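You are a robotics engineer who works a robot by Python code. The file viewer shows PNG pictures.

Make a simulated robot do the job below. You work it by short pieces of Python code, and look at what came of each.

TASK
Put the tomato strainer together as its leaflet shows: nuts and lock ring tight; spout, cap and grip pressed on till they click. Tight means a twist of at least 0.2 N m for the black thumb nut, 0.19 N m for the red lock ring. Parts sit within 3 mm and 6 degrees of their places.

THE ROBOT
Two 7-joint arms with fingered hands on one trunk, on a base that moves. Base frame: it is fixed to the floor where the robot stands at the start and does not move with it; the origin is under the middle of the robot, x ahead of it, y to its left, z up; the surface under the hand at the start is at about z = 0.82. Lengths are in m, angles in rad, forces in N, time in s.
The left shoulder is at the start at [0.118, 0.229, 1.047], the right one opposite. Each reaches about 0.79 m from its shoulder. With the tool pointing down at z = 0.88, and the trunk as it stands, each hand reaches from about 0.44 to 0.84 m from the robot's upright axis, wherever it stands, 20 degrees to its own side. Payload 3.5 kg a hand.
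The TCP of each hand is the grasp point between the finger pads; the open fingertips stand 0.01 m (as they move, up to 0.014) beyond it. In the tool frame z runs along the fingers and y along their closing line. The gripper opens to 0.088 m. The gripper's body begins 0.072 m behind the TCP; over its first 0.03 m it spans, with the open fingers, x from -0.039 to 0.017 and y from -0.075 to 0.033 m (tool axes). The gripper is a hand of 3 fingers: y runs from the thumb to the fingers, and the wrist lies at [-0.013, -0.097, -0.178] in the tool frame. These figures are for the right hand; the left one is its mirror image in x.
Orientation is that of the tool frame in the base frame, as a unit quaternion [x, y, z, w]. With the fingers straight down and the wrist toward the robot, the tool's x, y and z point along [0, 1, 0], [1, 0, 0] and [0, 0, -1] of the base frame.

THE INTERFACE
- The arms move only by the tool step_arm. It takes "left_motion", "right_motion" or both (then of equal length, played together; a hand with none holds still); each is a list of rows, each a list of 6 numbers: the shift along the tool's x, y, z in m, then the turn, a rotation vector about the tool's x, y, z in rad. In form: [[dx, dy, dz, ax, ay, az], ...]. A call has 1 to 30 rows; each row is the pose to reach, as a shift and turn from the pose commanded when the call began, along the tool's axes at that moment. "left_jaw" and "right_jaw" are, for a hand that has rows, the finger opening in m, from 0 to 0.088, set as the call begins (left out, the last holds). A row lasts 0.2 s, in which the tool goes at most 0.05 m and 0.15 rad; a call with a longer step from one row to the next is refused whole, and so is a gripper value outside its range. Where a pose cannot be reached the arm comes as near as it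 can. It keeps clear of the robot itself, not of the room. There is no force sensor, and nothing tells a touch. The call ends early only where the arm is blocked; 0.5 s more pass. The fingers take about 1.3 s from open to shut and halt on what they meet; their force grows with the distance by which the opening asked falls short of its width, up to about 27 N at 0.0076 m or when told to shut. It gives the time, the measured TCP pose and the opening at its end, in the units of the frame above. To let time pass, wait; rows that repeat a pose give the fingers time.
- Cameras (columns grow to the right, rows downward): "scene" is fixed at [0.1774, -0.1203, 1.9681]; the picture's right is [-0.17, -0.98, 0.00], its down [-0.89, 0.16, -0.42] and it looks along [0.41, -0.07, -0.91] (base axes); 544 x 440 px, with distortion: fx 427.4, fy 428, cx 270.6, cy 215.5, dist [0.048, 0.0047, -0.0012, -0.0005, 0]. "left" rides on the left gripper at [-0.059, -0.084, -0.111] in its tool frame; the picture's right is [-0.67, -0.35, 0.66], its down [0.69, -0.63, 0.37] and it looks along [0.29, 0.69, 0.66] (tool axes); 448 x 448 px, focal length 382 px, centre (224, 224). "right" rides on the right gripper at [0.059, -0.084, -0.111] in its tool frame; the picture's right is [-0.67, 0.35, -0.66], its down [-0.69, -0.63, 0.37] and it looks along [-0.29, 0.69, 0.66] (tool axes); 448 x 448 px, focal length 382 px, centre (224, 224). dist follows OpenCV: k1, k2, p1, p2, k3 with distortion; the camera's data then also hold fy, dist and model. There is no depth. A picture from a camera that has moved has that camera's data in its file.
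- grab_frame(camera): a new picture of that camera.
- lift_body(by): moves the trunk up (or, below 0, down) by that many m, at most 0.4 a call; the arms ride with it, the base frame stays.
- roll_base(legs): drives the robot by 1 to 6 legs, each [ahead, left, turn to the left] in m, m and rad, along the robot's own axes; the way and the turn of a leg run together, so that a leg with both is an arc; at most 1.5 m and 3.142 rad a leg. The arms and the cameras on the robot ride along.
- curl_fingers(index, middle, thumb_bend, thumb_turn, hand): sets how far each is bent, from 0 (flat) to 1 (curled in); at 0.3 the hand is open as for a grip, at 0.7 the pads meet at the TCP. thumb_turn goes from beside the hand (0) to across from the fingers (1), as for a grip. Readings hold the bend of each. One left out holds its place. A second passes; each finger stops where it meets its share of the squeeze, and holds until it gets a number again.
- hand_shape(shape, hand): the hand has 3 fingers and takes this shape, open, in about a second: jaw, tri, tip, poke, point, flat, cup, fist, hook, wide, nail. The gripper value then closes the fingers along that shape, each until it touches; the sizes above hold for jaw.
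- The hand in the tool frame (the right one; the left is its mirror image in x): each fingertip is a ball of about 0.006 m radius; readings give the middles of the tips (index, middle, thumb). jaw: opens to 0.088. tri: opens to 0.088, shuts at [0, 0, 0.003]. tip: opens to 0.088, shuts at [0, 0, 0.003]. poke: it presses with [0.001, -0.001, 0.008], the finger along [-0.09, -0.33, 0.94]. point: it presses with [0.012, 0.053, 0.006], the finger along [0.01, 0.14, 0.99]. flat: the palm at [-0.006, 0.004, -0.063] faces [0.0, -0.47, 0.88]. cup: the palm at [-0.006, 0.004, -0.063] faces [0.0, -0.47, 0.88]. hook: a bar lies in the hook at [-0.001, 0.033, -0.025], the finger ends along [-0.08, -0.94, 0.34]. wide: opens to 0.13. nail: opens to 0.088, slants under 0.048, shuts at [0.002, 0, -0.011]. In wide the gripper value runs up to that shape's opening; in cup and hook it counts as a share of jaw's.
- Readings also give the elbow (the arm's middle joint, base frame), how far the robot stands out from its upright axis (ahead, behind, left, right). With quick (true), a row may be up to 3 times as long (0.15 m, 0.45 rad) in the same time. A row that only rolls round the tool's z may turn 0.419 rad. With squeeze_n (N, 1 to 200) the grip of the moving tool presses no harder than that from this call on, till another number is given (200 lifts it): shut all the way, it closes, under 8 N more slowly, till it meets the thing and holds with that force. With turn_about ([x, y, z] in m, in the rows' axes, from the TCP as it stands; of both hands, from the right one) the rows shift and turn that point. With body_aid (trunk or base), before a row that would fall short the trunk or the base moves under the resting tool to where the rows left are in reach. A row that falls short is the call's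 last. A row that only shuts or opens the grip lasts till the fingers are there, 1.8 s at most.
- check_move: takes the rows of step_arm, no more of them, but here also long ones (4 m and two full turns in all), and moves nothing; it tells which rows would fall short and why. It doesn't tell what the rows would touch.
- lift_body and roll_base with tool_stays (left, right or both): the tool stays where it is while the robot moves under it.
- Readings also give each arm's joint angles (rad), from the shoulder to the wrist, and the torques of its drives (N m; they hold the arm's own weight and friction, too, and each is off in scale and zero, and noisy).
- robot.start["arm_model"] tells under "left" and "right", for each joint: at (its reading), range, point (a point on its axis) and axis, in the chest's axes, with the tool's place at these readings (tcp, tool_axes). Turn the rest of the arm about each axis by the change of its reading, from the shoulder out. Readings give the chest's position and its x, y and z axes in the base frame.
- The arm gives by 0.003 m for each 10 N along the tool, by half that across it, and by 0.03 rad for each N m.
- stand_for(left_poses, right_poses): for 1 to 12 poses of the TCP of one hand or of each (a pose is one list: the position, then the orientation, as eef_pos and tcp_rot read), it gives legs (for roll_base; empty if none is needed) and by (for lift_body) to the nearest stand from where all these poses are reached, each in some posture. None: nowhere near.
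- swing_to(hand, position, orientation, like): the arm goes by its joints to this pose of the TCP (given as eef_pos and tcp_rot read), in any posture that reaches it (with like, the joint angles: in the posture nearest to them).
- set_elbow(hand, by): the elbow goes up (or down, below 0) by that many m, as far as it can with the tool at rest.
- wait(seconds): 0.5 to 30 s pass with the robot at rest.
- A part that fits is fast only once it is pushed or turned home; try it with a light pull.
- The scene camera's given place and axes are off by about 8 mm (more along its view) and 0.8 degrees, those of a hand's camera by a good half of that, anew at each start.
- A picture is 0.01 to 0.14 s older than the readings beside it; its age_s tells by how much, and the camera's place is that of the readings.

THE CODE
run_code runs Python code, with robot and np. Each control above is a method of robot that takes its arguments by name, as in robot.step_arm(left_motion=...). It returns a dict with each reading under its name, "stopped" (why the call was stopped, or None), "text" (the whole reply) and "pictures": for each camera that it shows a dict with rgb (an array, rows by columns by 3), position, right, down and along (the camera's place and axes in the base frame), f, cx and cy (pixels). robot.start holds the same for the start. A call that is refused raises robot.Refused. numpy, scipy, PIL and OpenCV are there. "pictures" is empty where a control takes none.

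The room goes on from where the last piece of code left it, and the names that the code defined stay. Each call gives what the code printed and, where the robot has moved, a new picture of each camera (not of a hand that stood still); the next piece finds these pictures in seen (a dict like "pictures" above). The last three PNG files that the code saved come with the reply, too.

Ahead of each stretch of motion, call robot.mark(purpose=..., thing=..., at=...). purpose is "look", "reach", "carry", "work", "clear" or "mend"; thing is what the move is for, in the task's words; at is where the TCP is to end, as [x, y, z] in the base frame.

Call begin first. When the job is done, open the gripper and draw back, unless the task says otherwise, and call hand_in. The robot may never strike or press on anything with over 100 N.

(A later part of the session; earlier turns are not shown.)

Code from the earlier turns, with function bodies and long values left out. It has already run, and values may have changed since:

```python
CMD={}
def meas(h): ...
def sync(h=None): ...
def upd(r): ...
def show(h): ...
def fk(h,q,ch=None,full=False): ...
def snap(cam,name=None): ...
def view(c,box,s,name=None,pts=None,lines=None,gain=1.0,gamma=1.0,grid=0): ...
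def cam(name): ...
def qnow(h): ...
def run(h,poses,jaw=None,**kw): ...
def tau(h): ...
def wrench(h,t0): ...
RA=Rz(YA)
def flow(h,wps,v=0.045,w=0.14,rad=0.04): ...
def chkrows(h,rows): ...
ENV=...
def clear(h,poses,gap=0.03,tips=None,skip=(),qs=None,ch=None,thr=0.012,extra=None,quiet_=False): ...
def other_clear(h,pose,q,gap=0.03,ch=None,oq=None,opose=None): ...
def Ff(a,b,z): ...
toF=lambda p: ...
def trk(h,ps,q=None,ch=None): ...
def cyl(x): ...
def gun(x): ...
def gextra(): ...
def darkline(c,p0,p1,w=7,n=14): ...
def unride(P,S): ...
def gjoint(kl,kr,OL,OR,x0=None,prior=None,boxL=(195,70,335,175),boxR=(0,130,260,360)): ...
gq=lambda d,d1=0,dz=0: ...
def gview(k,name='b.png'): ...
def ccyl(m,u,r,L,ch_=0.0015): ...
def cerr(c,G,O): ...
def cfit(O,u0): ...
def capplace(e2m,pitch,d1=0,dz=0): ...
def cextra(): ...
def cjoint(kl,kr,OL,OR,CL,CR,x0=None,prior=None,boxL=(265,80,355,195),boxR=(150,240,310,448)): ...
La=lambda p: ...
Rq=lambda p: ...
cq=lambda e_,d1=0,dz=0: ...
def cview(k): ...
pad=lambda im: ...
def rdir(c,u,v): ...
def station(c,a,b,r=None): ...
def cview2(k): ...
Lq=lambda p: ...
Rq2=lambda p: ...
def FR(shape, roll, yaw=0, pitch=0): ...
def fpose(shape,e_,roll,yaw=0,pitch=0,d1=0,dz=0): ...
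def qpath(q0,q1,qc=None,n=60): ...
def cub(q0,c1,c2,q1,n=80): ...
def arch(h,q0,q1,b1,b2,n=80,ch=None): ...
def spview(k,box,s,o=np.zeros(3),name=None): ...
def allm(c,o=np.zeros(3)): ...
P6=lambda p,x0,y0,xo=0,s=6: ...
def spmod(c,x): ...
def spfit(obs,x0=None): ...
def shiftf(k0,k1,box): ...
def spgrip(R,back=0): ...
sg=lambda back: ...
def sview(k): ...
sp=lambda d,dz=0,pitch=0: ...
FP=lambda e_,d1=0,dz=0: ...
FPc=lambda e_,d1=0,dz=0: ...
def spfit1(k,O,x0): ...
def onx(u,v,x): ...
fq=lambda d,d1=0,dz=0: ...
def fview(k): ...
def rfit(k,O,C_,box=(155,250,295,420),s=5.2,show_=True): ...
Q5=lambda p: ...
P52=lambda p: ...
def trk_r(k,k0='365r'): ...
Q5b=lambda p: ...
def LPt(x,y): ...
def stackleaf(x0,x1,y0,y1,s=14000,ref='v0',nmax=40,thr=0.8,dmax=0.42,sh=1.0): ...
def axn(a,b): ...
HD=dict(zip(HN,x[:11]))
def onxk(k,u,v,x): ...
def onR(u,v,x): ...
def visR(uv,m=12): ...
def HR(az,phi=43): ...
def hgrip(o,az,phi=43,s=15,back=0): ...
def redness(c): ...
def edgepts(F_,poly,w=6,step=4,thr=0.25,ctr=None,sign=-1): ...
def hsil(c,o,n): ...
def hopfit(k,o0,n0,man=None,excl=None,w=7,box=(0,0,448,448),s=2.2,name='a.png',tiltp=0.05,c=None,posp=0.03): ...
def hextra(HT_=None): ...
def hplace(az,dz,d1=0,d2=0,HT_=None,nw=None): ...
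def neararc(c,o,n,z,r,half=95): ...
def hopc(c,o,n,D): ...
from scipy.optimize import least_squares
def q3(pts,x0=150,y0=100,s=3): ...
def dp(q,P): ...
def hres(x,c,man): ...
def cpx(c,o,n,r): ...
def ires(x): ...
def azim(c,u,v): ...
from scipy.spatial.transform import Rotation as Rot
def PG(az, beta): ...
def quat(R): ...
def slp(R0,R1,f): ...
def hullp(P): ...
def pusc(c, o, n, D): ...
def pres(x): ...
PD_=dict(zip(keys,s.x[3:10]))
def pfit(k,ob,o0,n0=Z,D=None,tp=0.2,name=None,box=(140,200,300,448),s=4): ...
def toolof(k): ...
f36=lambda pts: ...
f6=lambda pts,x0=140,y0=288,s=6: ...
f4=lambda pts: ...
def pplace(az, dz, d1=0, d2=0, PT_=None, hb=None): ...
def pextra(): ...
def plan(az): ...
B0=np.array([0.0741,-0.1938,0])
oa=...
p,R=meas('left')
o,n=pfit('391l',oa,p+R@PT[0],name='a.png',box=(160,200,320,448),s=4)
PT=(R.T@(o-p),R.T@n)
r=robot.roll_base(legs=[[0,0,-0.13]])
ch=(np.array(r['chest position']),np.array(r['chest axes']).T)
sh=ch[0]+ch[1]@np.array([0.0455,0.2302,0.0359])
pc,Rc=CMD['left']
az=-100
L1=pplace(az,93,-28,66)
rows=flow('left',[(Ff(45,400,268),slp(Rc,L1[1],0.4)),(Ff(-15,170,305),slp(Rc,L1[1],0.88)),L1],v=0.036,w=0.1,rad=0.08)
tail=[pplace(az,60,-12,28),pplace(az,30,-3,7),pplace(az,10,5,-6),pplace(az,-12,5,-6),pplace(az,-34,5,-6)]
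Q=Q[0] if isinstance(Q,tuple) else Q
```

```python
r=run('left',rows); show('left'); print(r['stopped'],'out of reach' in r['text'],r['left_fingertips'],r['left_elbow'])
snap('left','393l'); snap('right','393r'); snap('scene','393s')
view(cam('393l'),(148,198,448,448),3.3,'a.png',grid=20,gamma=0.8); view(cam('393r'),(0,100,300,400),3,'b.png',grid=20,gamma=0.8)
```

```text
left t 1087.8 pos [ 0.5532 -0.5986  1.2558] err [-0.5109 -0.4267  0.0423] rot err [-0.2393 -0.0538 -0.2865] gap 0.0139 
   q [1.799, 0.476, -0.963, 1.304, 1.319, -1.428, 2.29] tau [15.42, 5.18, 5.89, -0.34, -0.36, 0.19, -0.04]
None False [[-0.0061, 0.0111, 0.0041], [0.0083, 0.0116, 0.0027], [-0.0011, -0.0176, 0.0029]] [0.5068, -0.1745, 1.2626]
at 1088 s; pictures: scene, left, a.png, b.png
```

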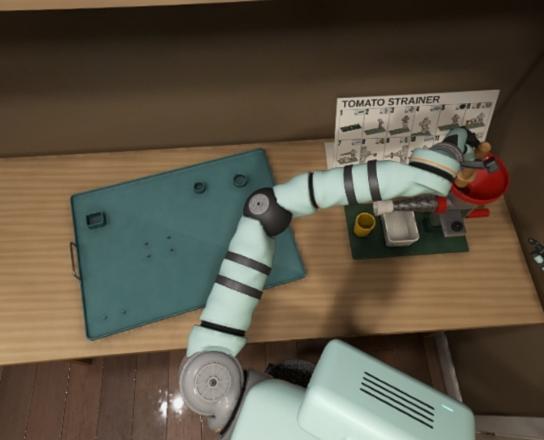

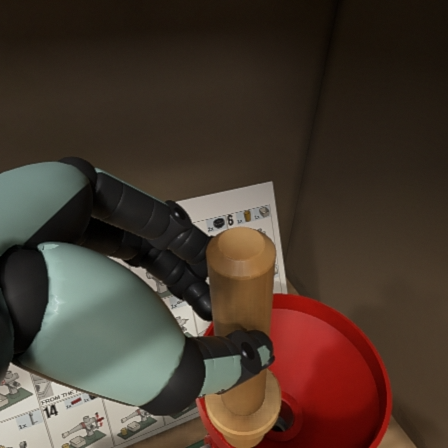

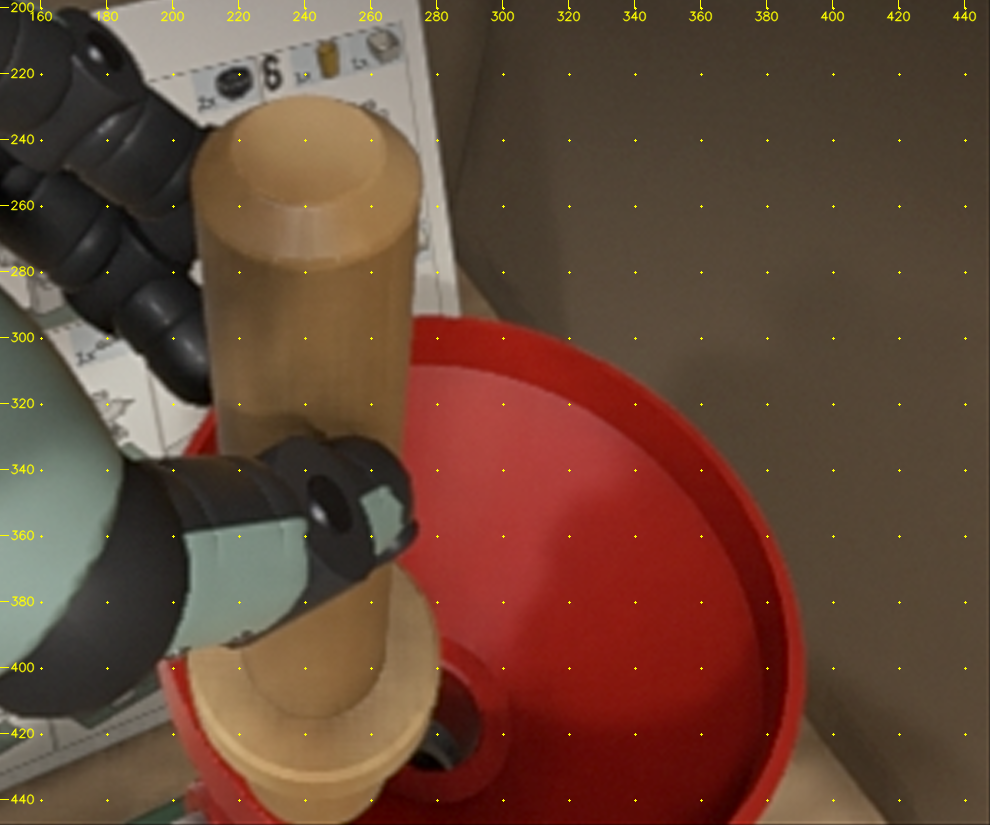

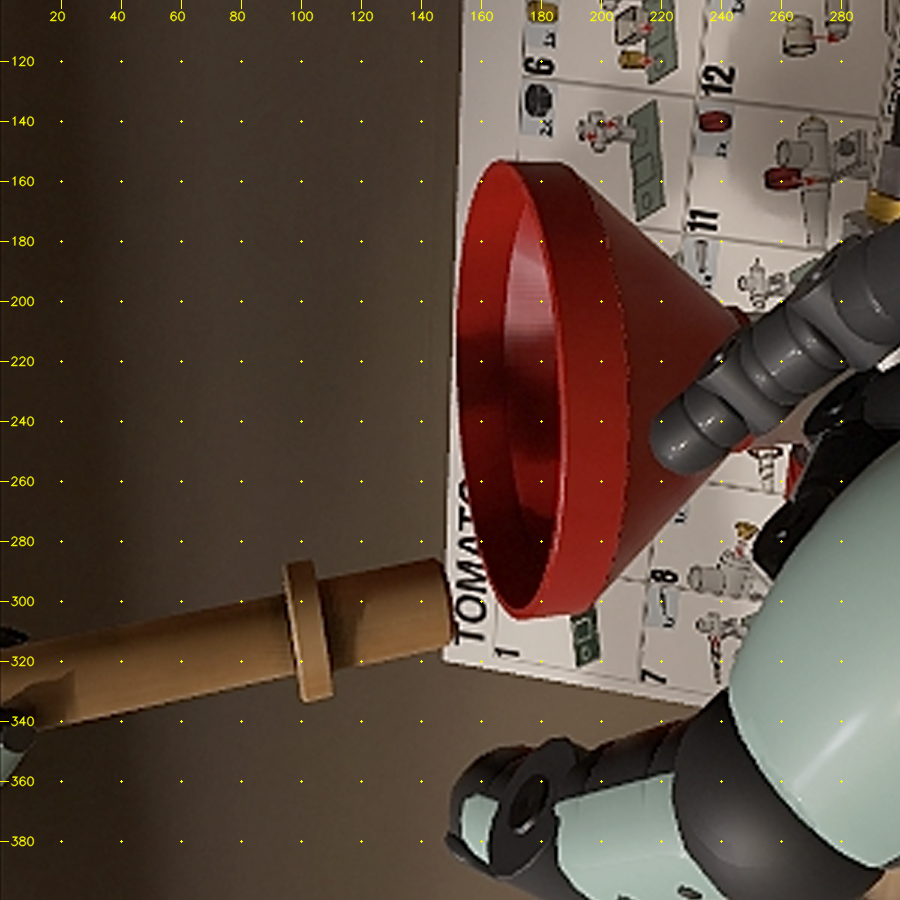

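```python
view(cam('393l'),(190,348,310,448),8,'a.png',grid=10,gamma=0.6); view(cam('393r'),(0,270,170,360),6,'b.png',grid=10,gamma=0.7); view(cam('393l'),(195,215,295,345),7,'c.png',grid=10,gamma=0.8)
```

```text
at 1088 s; pictures: a.png, b.png, c.png
```

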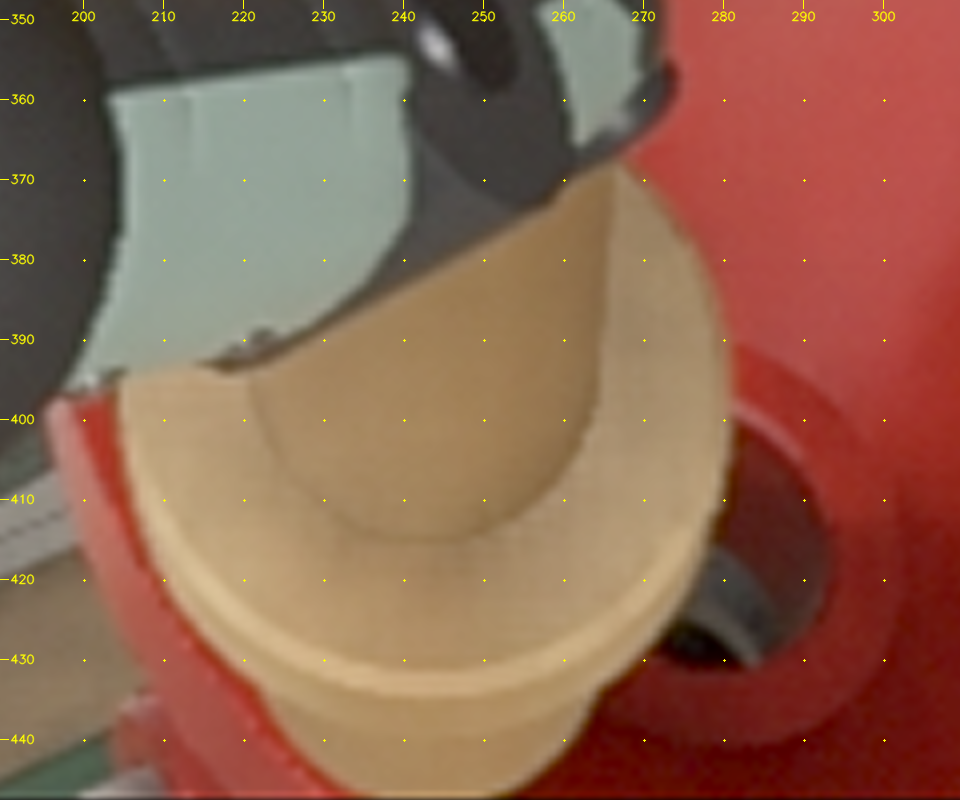

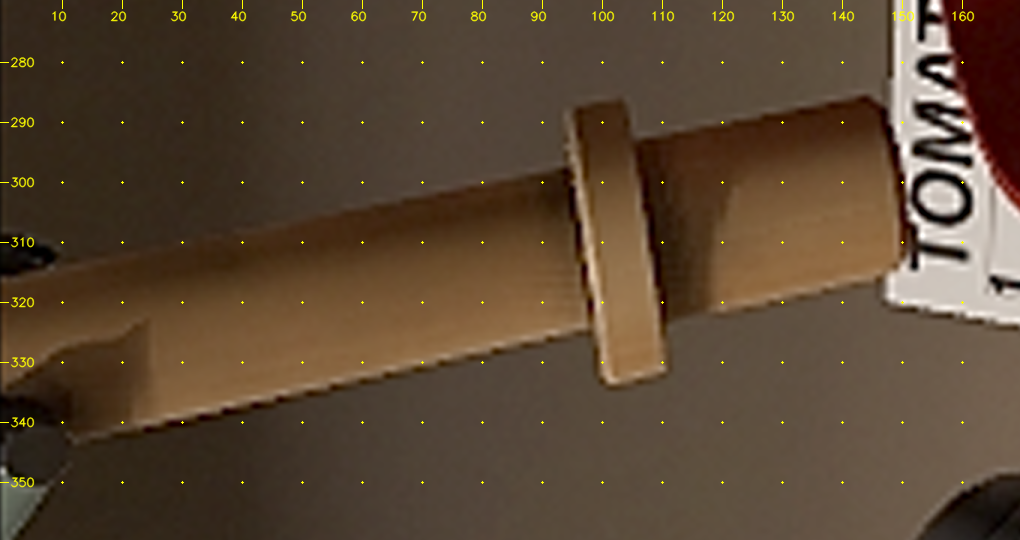

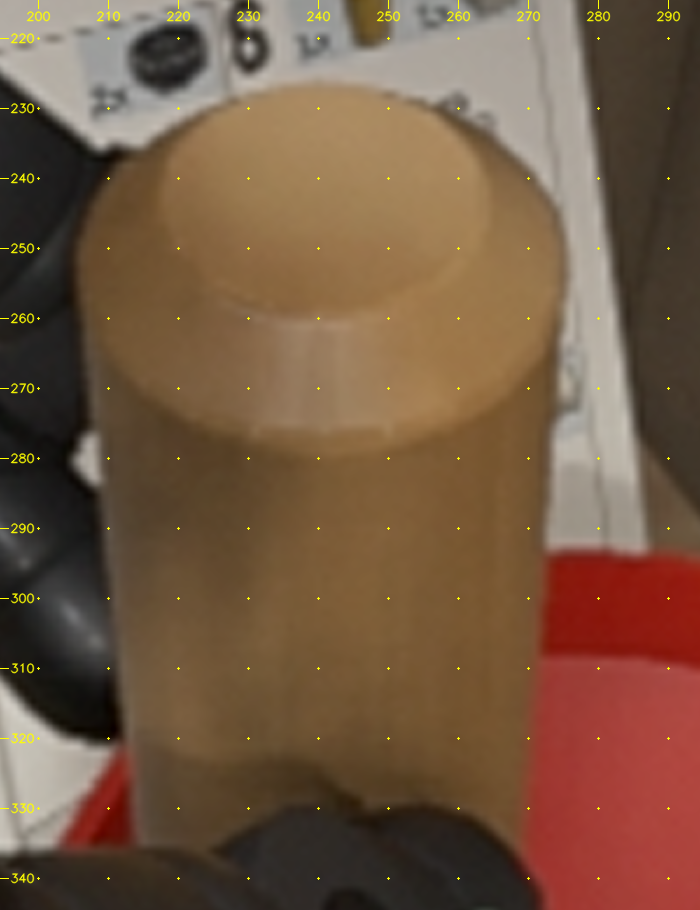

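```python
A8=lambda p:f6(p,190,348,8); C7=lambda p:f6(p,195,215,7); B6=lambda p:f6(p,0,270,6); L33=lambda p:f6(p,148,198,3.3); R3=lambda p:f6(p,0,100,3)
pl_={'top':C7([(163,195),(200,125),(320,82),(440,120),(490,200),(450,275),(330,317),(220,295)]),'ch':C7([(76,260),(110,360),(200,425),(330,455),(450,430),(540,350),(568,255),(535,180),(110,180)]),
 'h':C7([(100,470),(135,830),(550,500),(523,840)])+A8([(612,200)]),'j':A8([(255,410),(300,495),(430,543),(540,500),(597,410)]),
 'ct':A8([(118,400),(733,385),(690,250)]),'c':A8([(165,570),(240,670),(690,590),(630,670)]),'l':A8([(290,745),(340,790),(520,790),(570,745)])}
pr_={'h':B6([(80,268),(300,223),(540,175),(100,438),(330,386),(570,333)]),'c':B6([(595,103),(635,378),(630,125),(665,350),(585,240)]),'l':B6([(680,131),(840,101),(700,315),(860,280)]),'bot':B6([(893,130),(908,225)])}
hl_={'to':L33([(440,317),(560,345),(680,420),(770,540),(805,680),(795,755),(765,815),(200,425),(162,665),(185,745)]),
 'bi':L33([(430,366),(540,385),(650,455),(730,565),(763,690),(752,770)]),
 'bore':A8([(750,418),(805,470),(830,545),(810,625),(755,668),(700,670)]),'floor':A8([(760,352),(850,420),(900,545),(870,670),(790,735),(700,742),(620,715)])}
hr_={'to':R3([(456,350),(462,260),(478,180),(500,161),(466,480),(490,580),(520,619)]),'nbo':R3([(600,220),(622,310),(630,400),(624,500),(608,580)]),'cone':R3([(620,208),(700,280),(630,565),(690,495)]),'band':R3([(540,162),(560,615)])}
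def camshift(c,t,w):
    c2=dict(c); Rr=Rot.from_rotvec(w).as_matrix()
    c2['position']=np.array(c['position'])+t
    for k in ('right','down','along'): c2[k]=Rr@np.array(c[k])
    return c2
def jfit(kl,kr,pl_,pr_,hl_,hr_,o0,n0,h0,name=True):
    cl=cam(kl); cr=cam(kr)
    def un(x):
        n=np.array([x[3],x[4],1.]); n/=np.linalg.norm(n); D=dict(PD_); D['Lb']=x[14]; D['cl']=2.0
        nh=np.array([x[15],x[16],1.]); nh/=np.linalg.norm(nh)
        return x[:3],n,x[5:8],camshift(cr,x[8:11],x[11:14]),D,nh
    def f(x):
        o,n,h,c2,D,nh=un(x); out=[]
        for c_,pp,hh in ((cl,pl_,hl_),(c2,pr_,hr_)):
            m=pusc(c_,o,n,D); m['bot']=cpx(c_,o-n*D['Lb']/1000,n,(D['rl']-2)/1000)
            out+=[dp(np.array(q)-0.5,m[k]) for k,v in pp.items() for q in v]
            m=hopc(c_,h,nh,HD)
            out+=[dp(np.array(q)-0.5,m[k]) for k,v in hh.items() for q in v]
        return np.r_[out,x[8:11]/0.005*0.7,x[11:14]/0.008*0.7,(x[14]-42)/1.5*0.7,x[15:17]/0.008*0.7]
    s_=least_squares(f,np.r_[o0,n0[0],n0[1],h0,np.zeros(6),42,0,0],x_scale=[.001]*3+[.01]*2+[.001]*6+[.003]*3+[1,.01,.01],loss='soft_l1')
    o,n,h,c2,D,nh=un(s_.x)
    bot=o-n*D['Lb']/1000; fl=h+nh*HD['h1']/1000
    print('rms',round(np.sqrt(np.mean(s_.fun**2)),2),'bottom',np.round(toF(bot),1),'floor',np.round(toF(fl),1),'tilt',np.round(np.degrees(RA.T@n)[:2],1),'hop tilt',np.round(np.degrees(RA.T@nh)[:2],1),'Lb',round(D['Lb'],1),'cam',np.round(s_.x[8:11]*1000,1),np.round(np.degrees(s_.x[11:14]),2))
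    if name:
        for c_,nm,box,sc in ((cl,'a.png',(148,198,448,448),3.3),(c2,'b.png',(0,100,300,400),3)):
            m=pusc(c_,o,n,D); mh=hopc(c_,h,nh,HD)
            view(c_,box,sc,nm,gamma=0.7,lines=[m[k] for k in ('top','h','c','l')]+[mh[k] for k in ('to','bi','bore','floor')])
    return o,n,h,nh,D,s_
p,R=meas('left')
o,n,h,nh,D,s_=jfit('393l','393r',pl_,pr_,hl_,hr_,p+R@PT[0],R@PT[1],Ff(0,-2,64.5))
print('in hand',R.T@(o-p),R.T@n)
```

```text
rms 0.65 bottom [-27.9  52.1 187.2] floor [-0.8 -1.3 94.3] tilt [-0.7  5.6] hop tilt [-0.5  0.1] Lb 42.2 cam [ 0.6  0.1 -1.2] [0.29 0.01 0.02]
in hand [ 0.0439 -0.0025  0.055 ] [-0.6728  0.0046 -0.7398]
at 1088 s; pictures: a.png, b.png
```

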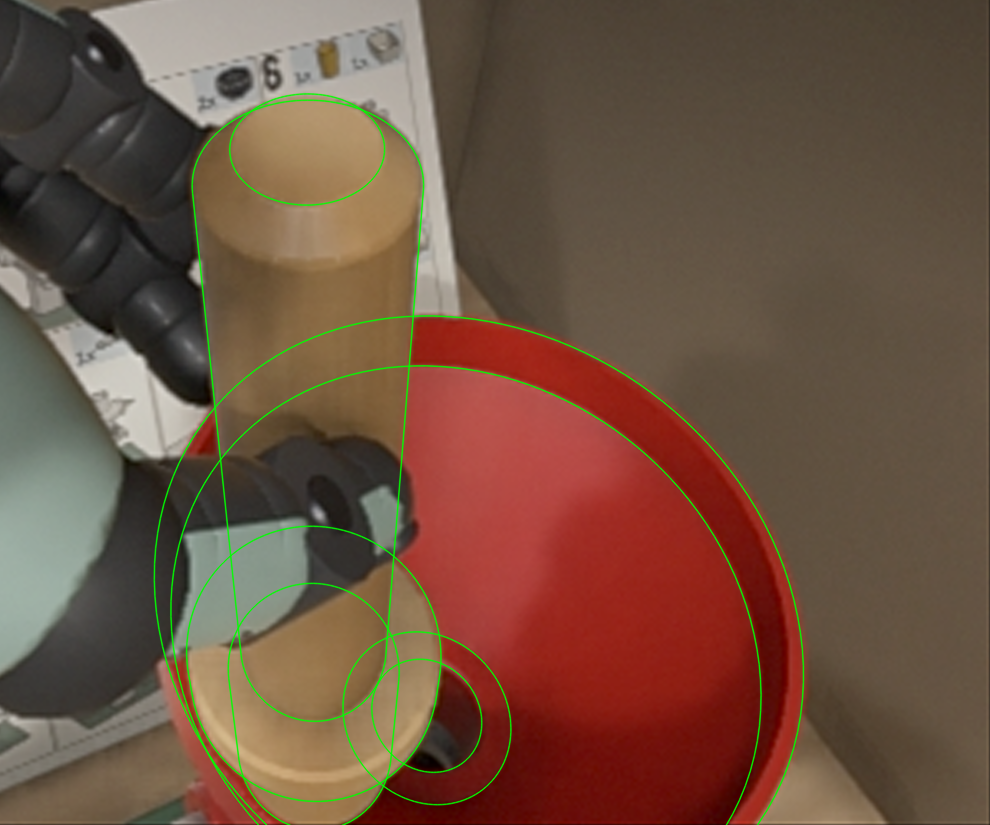

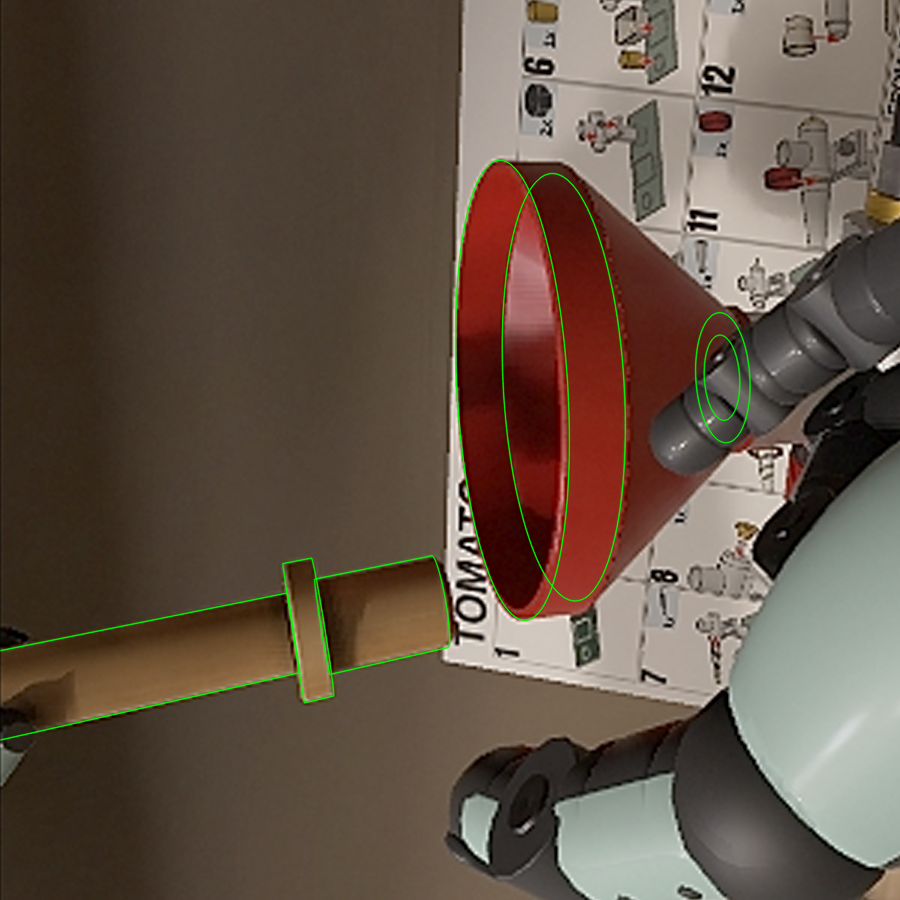

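```python
PT=(R.T@(o-p),R.T@n); PD_['Lb']=42.2; PD_['cl']=2.0
HB=h+nh*HD['h1']/1000
pc,Rc=CMD['left']; err=p-pc; dRc=Rc@R.T
def pcmd(dz,d1=0,d2=0,az=-100):
    P,R_=pplace(az,dz,d1,d2,hb=HB); return P-err,R_
T1=pcmd(55,-10,20); T1=(T1[0],slp(Rc,T1[1],0.75)); T1=(T1[0]+ (pcmd(55,-10,20)[1]-T1[1])@(PT[0]-PT[1]*0.042),T1[1])
T2=pcmd(25,-1,3); T3=pcmd(7,0,1)
rows=flow('left',[T1,T2,T3],v=0.022,w=0.06,rad=0.02)
for P in rows: print(np.round(toF(P[0]+err+P[1]@(PT[0]-PT[1]*0.0422)),1),round(np.linalg.norm(P[0]+P[1]@np.array([0.013,-0.097,-0.178])-sh),3))
chkrows('left',rows+[pcmd(7,3,-4),pcmd(-15,3,-4),pcmd(-34,3,-4)])
```

```text
[-24.9  46.6 180.5] 0.515
[-19.4  35.7 168.3] 0.528
[-13.9  24.9 156. ] 0.542
[ -8.8  15.  142.3] 0.554
[ -4.2   6.3 127.1] 0.563
[ -1.2   0.7 109.7] 0.568
[ -0.8  -0.3 101.3] 0.568
left 10 rows: every row is in reach
at 1088 s; pictures: scene
```

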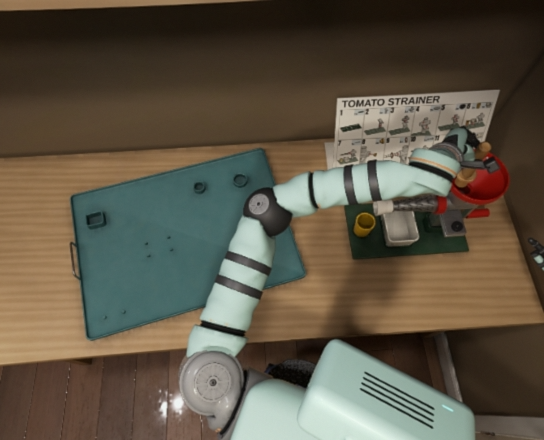

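```python
r=run('left',rows); show('left'); print(r['stopped'],'out of reach' in r['text'],r['left_fingertips'])
snap('left','394l'); snap('right','394r')
view(cam('394l'),(128,198,428,448),3.3,'a.png',grid=20,gamma=0.8); view(cam('394r'),(50,130,250,330),4.5,'b.png',grid=20,gamma=0.8); view(cam('394l'),(185,348,305,448),8,'c.png',grid=10,gamma=0.6)
```

```text
left t 1089.7 pos [ 0.5752 -0.6653  1.1715] err [ 0.0858 -1.1203  0.7441] rot err [ 0.022  -0.1666 -0.0816] gap 0.0138 
   q [1.794, 0.19, -1.021, 0.822, 1.22, -1.216, 2.035] tau [16.89, 5.8, 4.44, 0.47, -0.34, 0.22, 0.02]
None False [[-0.0061, 0.0111, 0.0041], [0.0083, 0.0116, 0.0027], [-0.0008, -0.0159, 0.003]]
at 1090 s; pictures: scene, left, a.png, b.png, c.png
```

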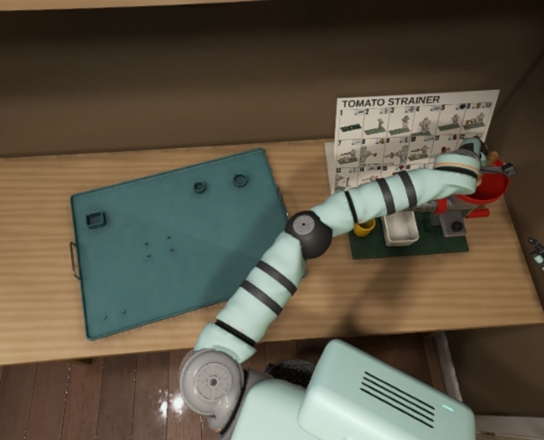

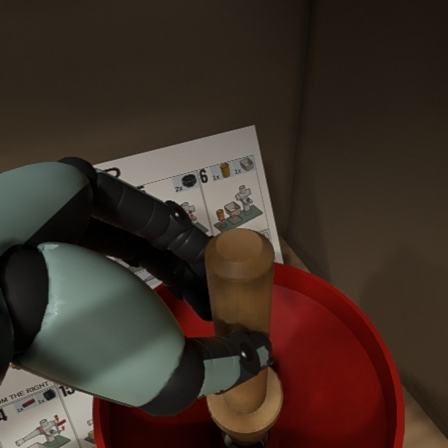

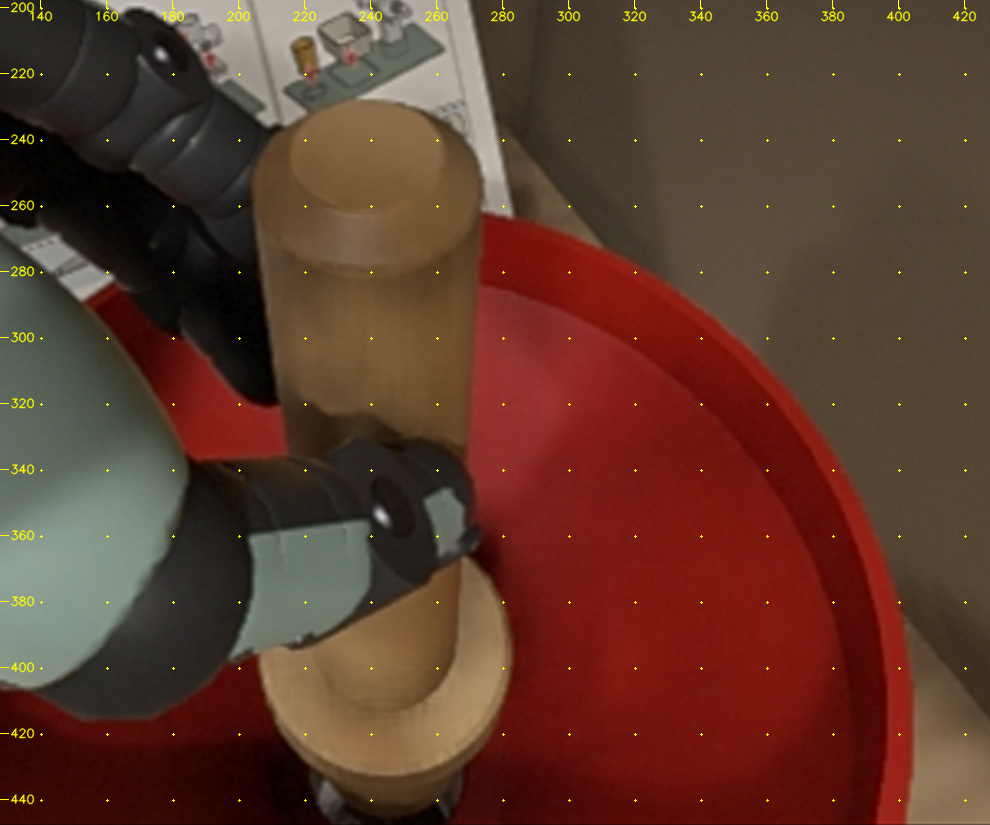

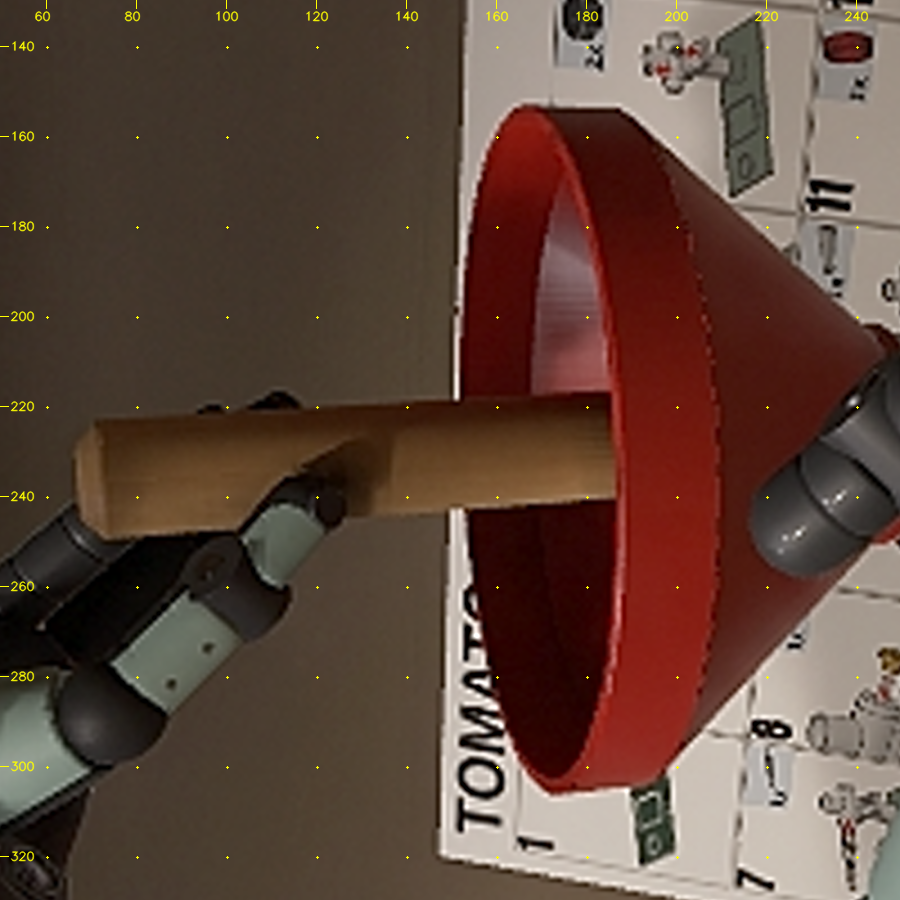

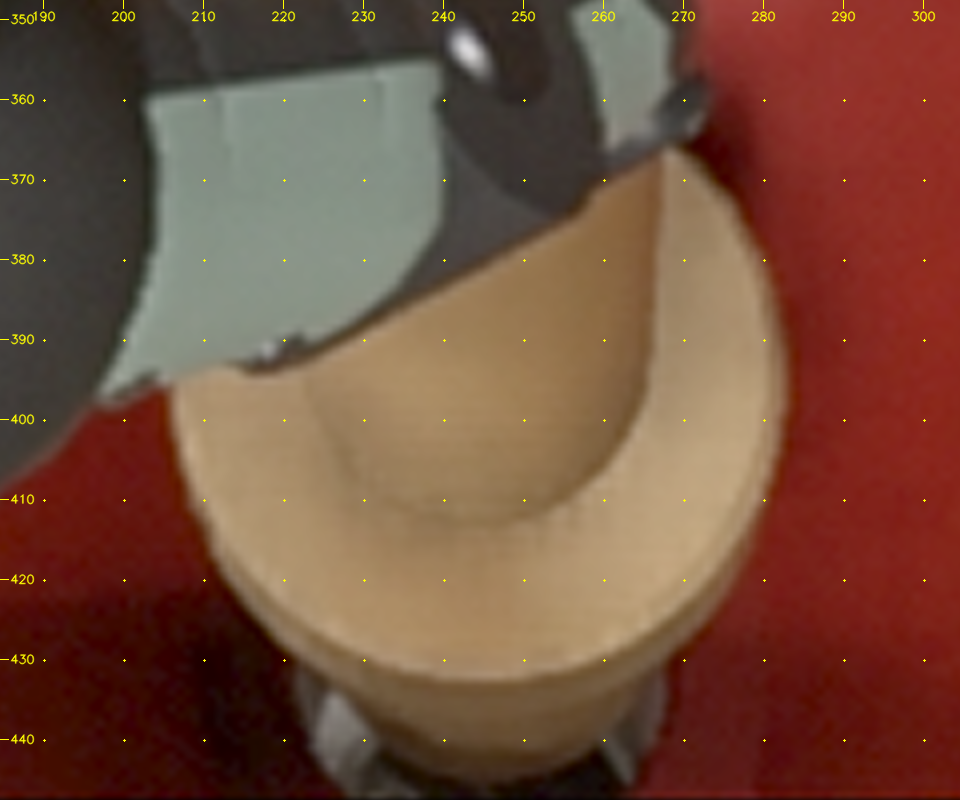

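```python
A8=lambda p:f6(p,185,348,8); L33=lambda p:f6(p,128,198,3.3); R45=lambda p:f6(p,50,130,4.5)
pl2={'top':L33([(290,155),(315,115),(368,100),(422,118),(445,158),(420,197),(368,211),(315,195)]),'ch':L33([(252,190),(275,243),(320,268),(370,274),(425,262),(465,232),(484,185)]),
 'h':L33([(264,280),(286,440),(478,290),(468,430)])+A8([(662,200)]),'j':A8([(345,460),(400,510),(480,527),(580,492),(640,415)]),
 'ct':A8([(170,410),(790,380),(745,225),(330,640),(480,682),(620,645),(730,545)]),'c':A8([(215,555),(290,655),(745,555),(680,640)]),'l':A8([(370,730),(430,772),(490,783),(560,765),(620,715)])}
pr2={'h':R45([(130,420),(330,408),(440,402),(590,393),(120,539),(400,514),(600,499)])}
hl2={'to':L33([(520,219),(650,272),(770,375),(860,500),(905,640),(913,760),(100,291)]),'bi':L33([(500,288),(620,335),(730,425),(810,550),(848,690),(850,780)]),
 'bore':A8([(297,690),(312,755),(345,797),(668,700),(655,755),(630,795)])}
p,R=meas('left')
o,n,h2,nh2,D,s_=jfit('394l','394r',pl2,pr2,hl2,hr_,p+R@PT[0],R@PT[1],h)
print('in hand',R.T@(o-p),R.T@n)
```

```text
rms 0.46 bottom [  1.4  -2.7 102.4] floor [-0.4 -1.9 96.4] tilt [-0.5  0.9] hop tilt [ 0.1 -0.2] Lb 41.2 cam [ 1.4 -0.7  2.2] [ 0.33  0.23 -0.05]
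in hand [ 0.0435 -0.0015  0.0563] [-0.6609 -0.0025 -0.7505]
at 1090 s; pictures: a.png, b.png
```

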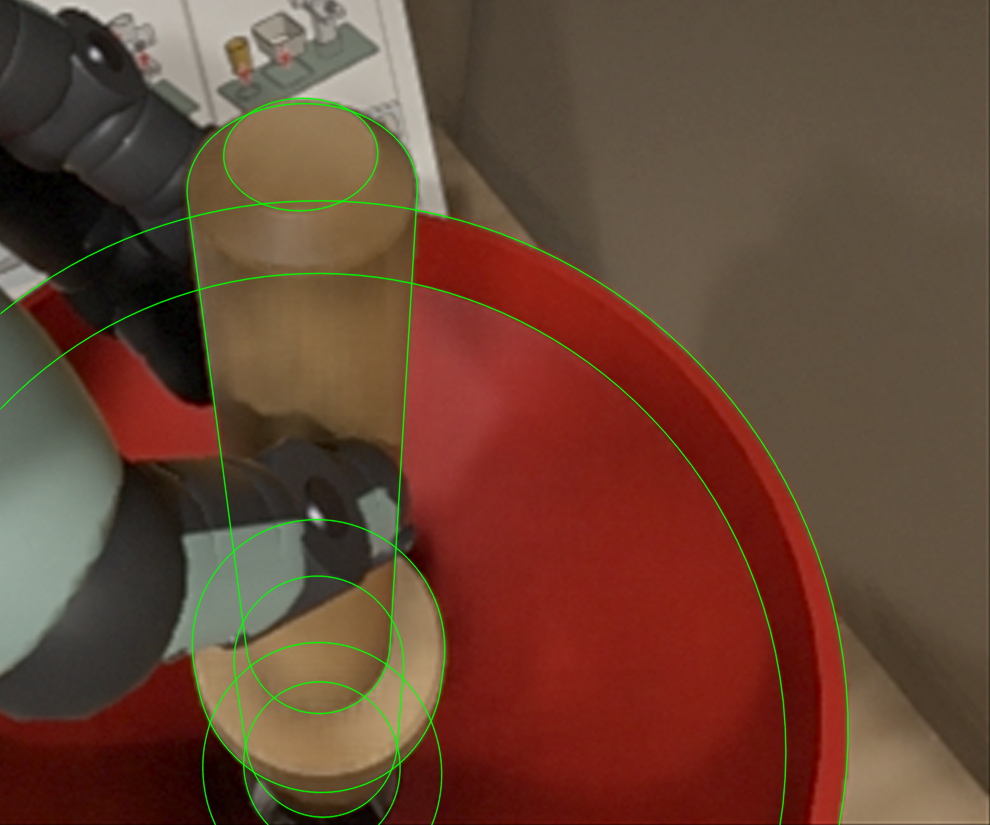

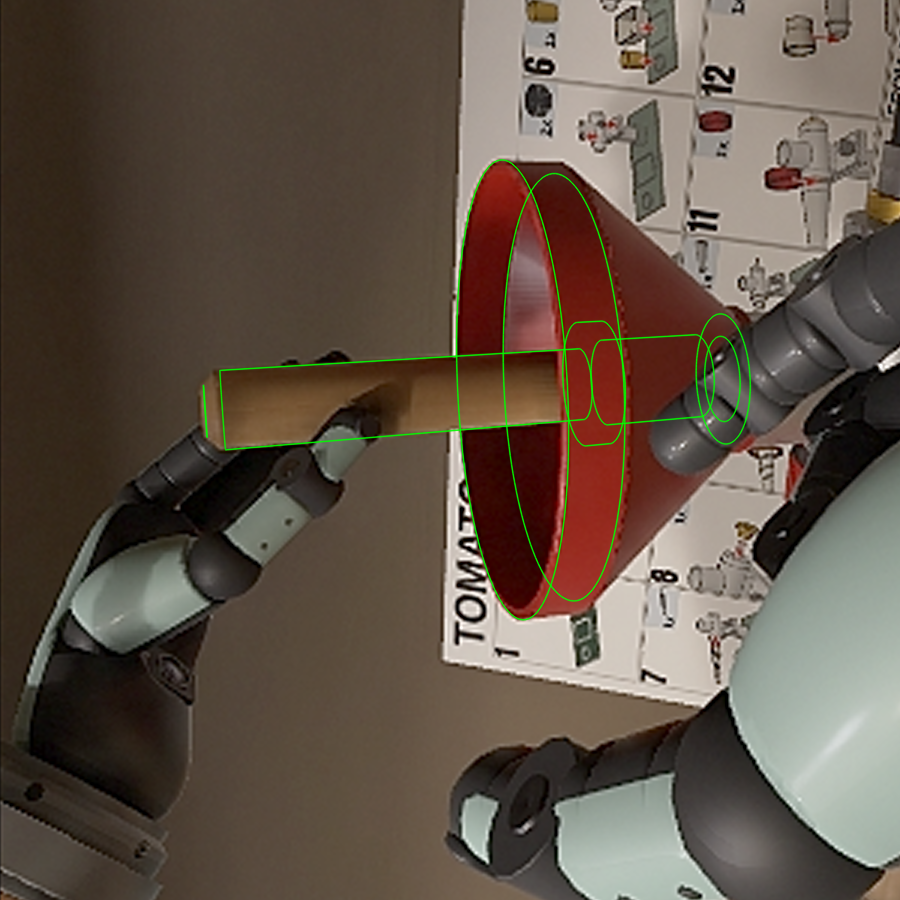

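```python
pc,Rc=CMD['left']; bot=o-n*D['Lb']/1000; lever=bot-p; ax=np.cross(n,nh2)
rows=[]
for f,z in ((0.8,2),(1,5.5),(1,10),(1,16)):
    dRf=Rot.from_rotvec(ax*f).as_matrix()
    rows.append((pc+lever+RA@np.array([-1.9*f,1.1*f,-z])/1000-dRf@lever,dRf@Rc))
t0=tau('left')
r=run('left',rows); show('left'); print(r['stopped'],'out of reach' in r['text'],wrench('left',t0))
snap('left','395l'); snap('right','395r')
view(cam('395l'),(128,198,428,448),3.3,'a.png',grid=20,gamma=0.8); view(cam('395r'),(50,130,250,330),4.5,'b.png',grid=20,gamma=0.8); view(cam('395l'),(185,348,305,448),8,'c.png',grid=10,gamma=0.5)
```

```text
left t 1091.0 pos [ 0.5723 -0.6669  1.1551] err [-1.9017 -1.7793  0.2605] rot err [-0.2352 -0.1383 -0.0356] gap 0.0138 
   q [1.778, 0.173, -1.028, 0.808, 1.213, -1.213, 2.03] tau [16.04, 5.85, 4.46, 0.51, -0.33, 0.2, 0.02]
None False [-0.0032 -0.7758  0.9413  0.1994  0.0465  0.0601]
at 1091 s; pictures: scene, left, a.png, b.png, c.png
```

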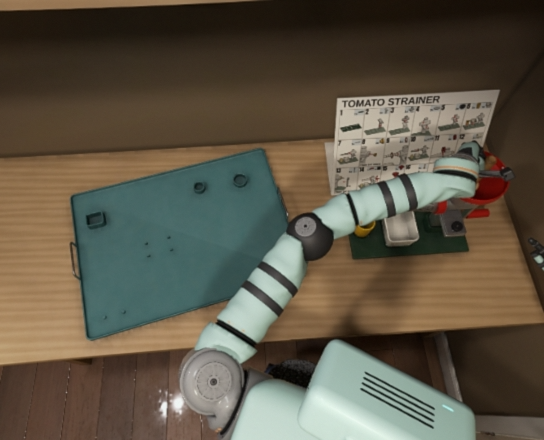

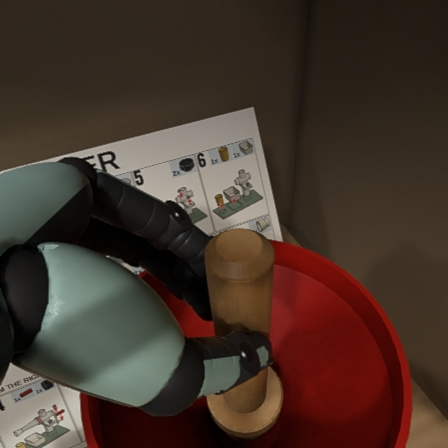

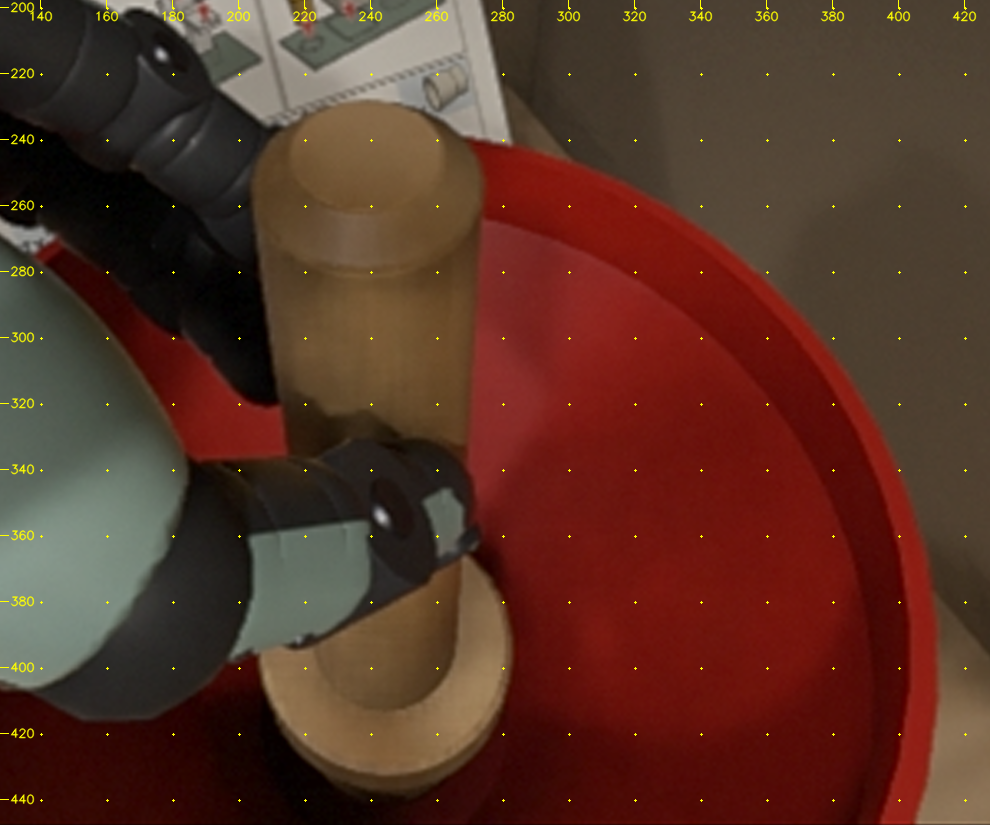

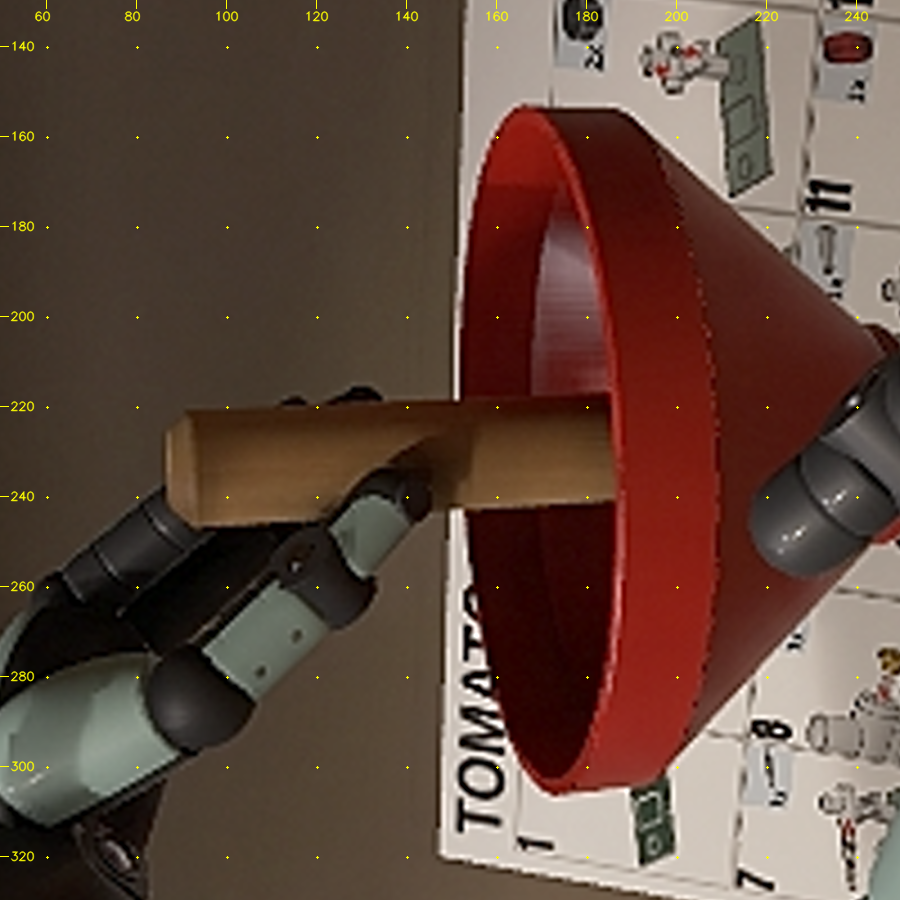

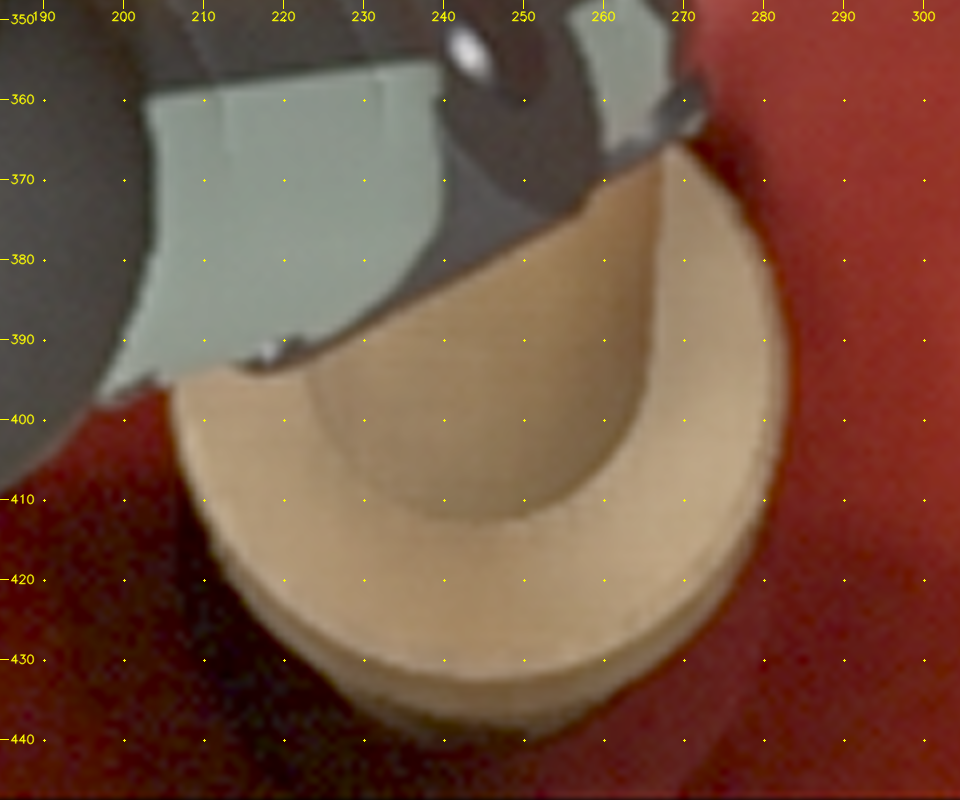

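```python
pc,Rc=CMD['left']
rows=[(pc-np.array([0,0,z/1000]),Rc) for z in (6,13,19,22.5,24.5)]
t0=tau('left')
r=run('left',rows); show('left'); print(r['stopped'],'out of reach' in r['text'],wrench('left',t0))
snap('left','396l'); snap('right','396r')
view(cam('396l'),(128,198,428,448),3.3,'a.png',grid=20,gamma=0.8); view(cam('396r'),(50,130,250,330),4.5,'b.png',grid=20,gamma=0.8); view(cam('396l'),(185,348,305,448),8,'c.png',grid=10,gamma=0.5)
```

```text
left t 1092.4 pos [ 0.5739 -0.6669  1.1326] err [-0.3017 -1.7793  2.2605] rot err [-0.2352 -0.1383 -0.0356] gap 0.0138 
   q [1.738, 0.166, -1.044, 0.822, 1.169, -1.18, 2.044] tau [16.6, 5.49, 4.5, 0.56, -0.27, 0.2, 0.03]
None False [ 0.3833  0.6148 -0.6141 -0.1927 -0.0514 -0.0886]
at 1092 s; pictures: scene, left, a.png, b.png, c.png
```

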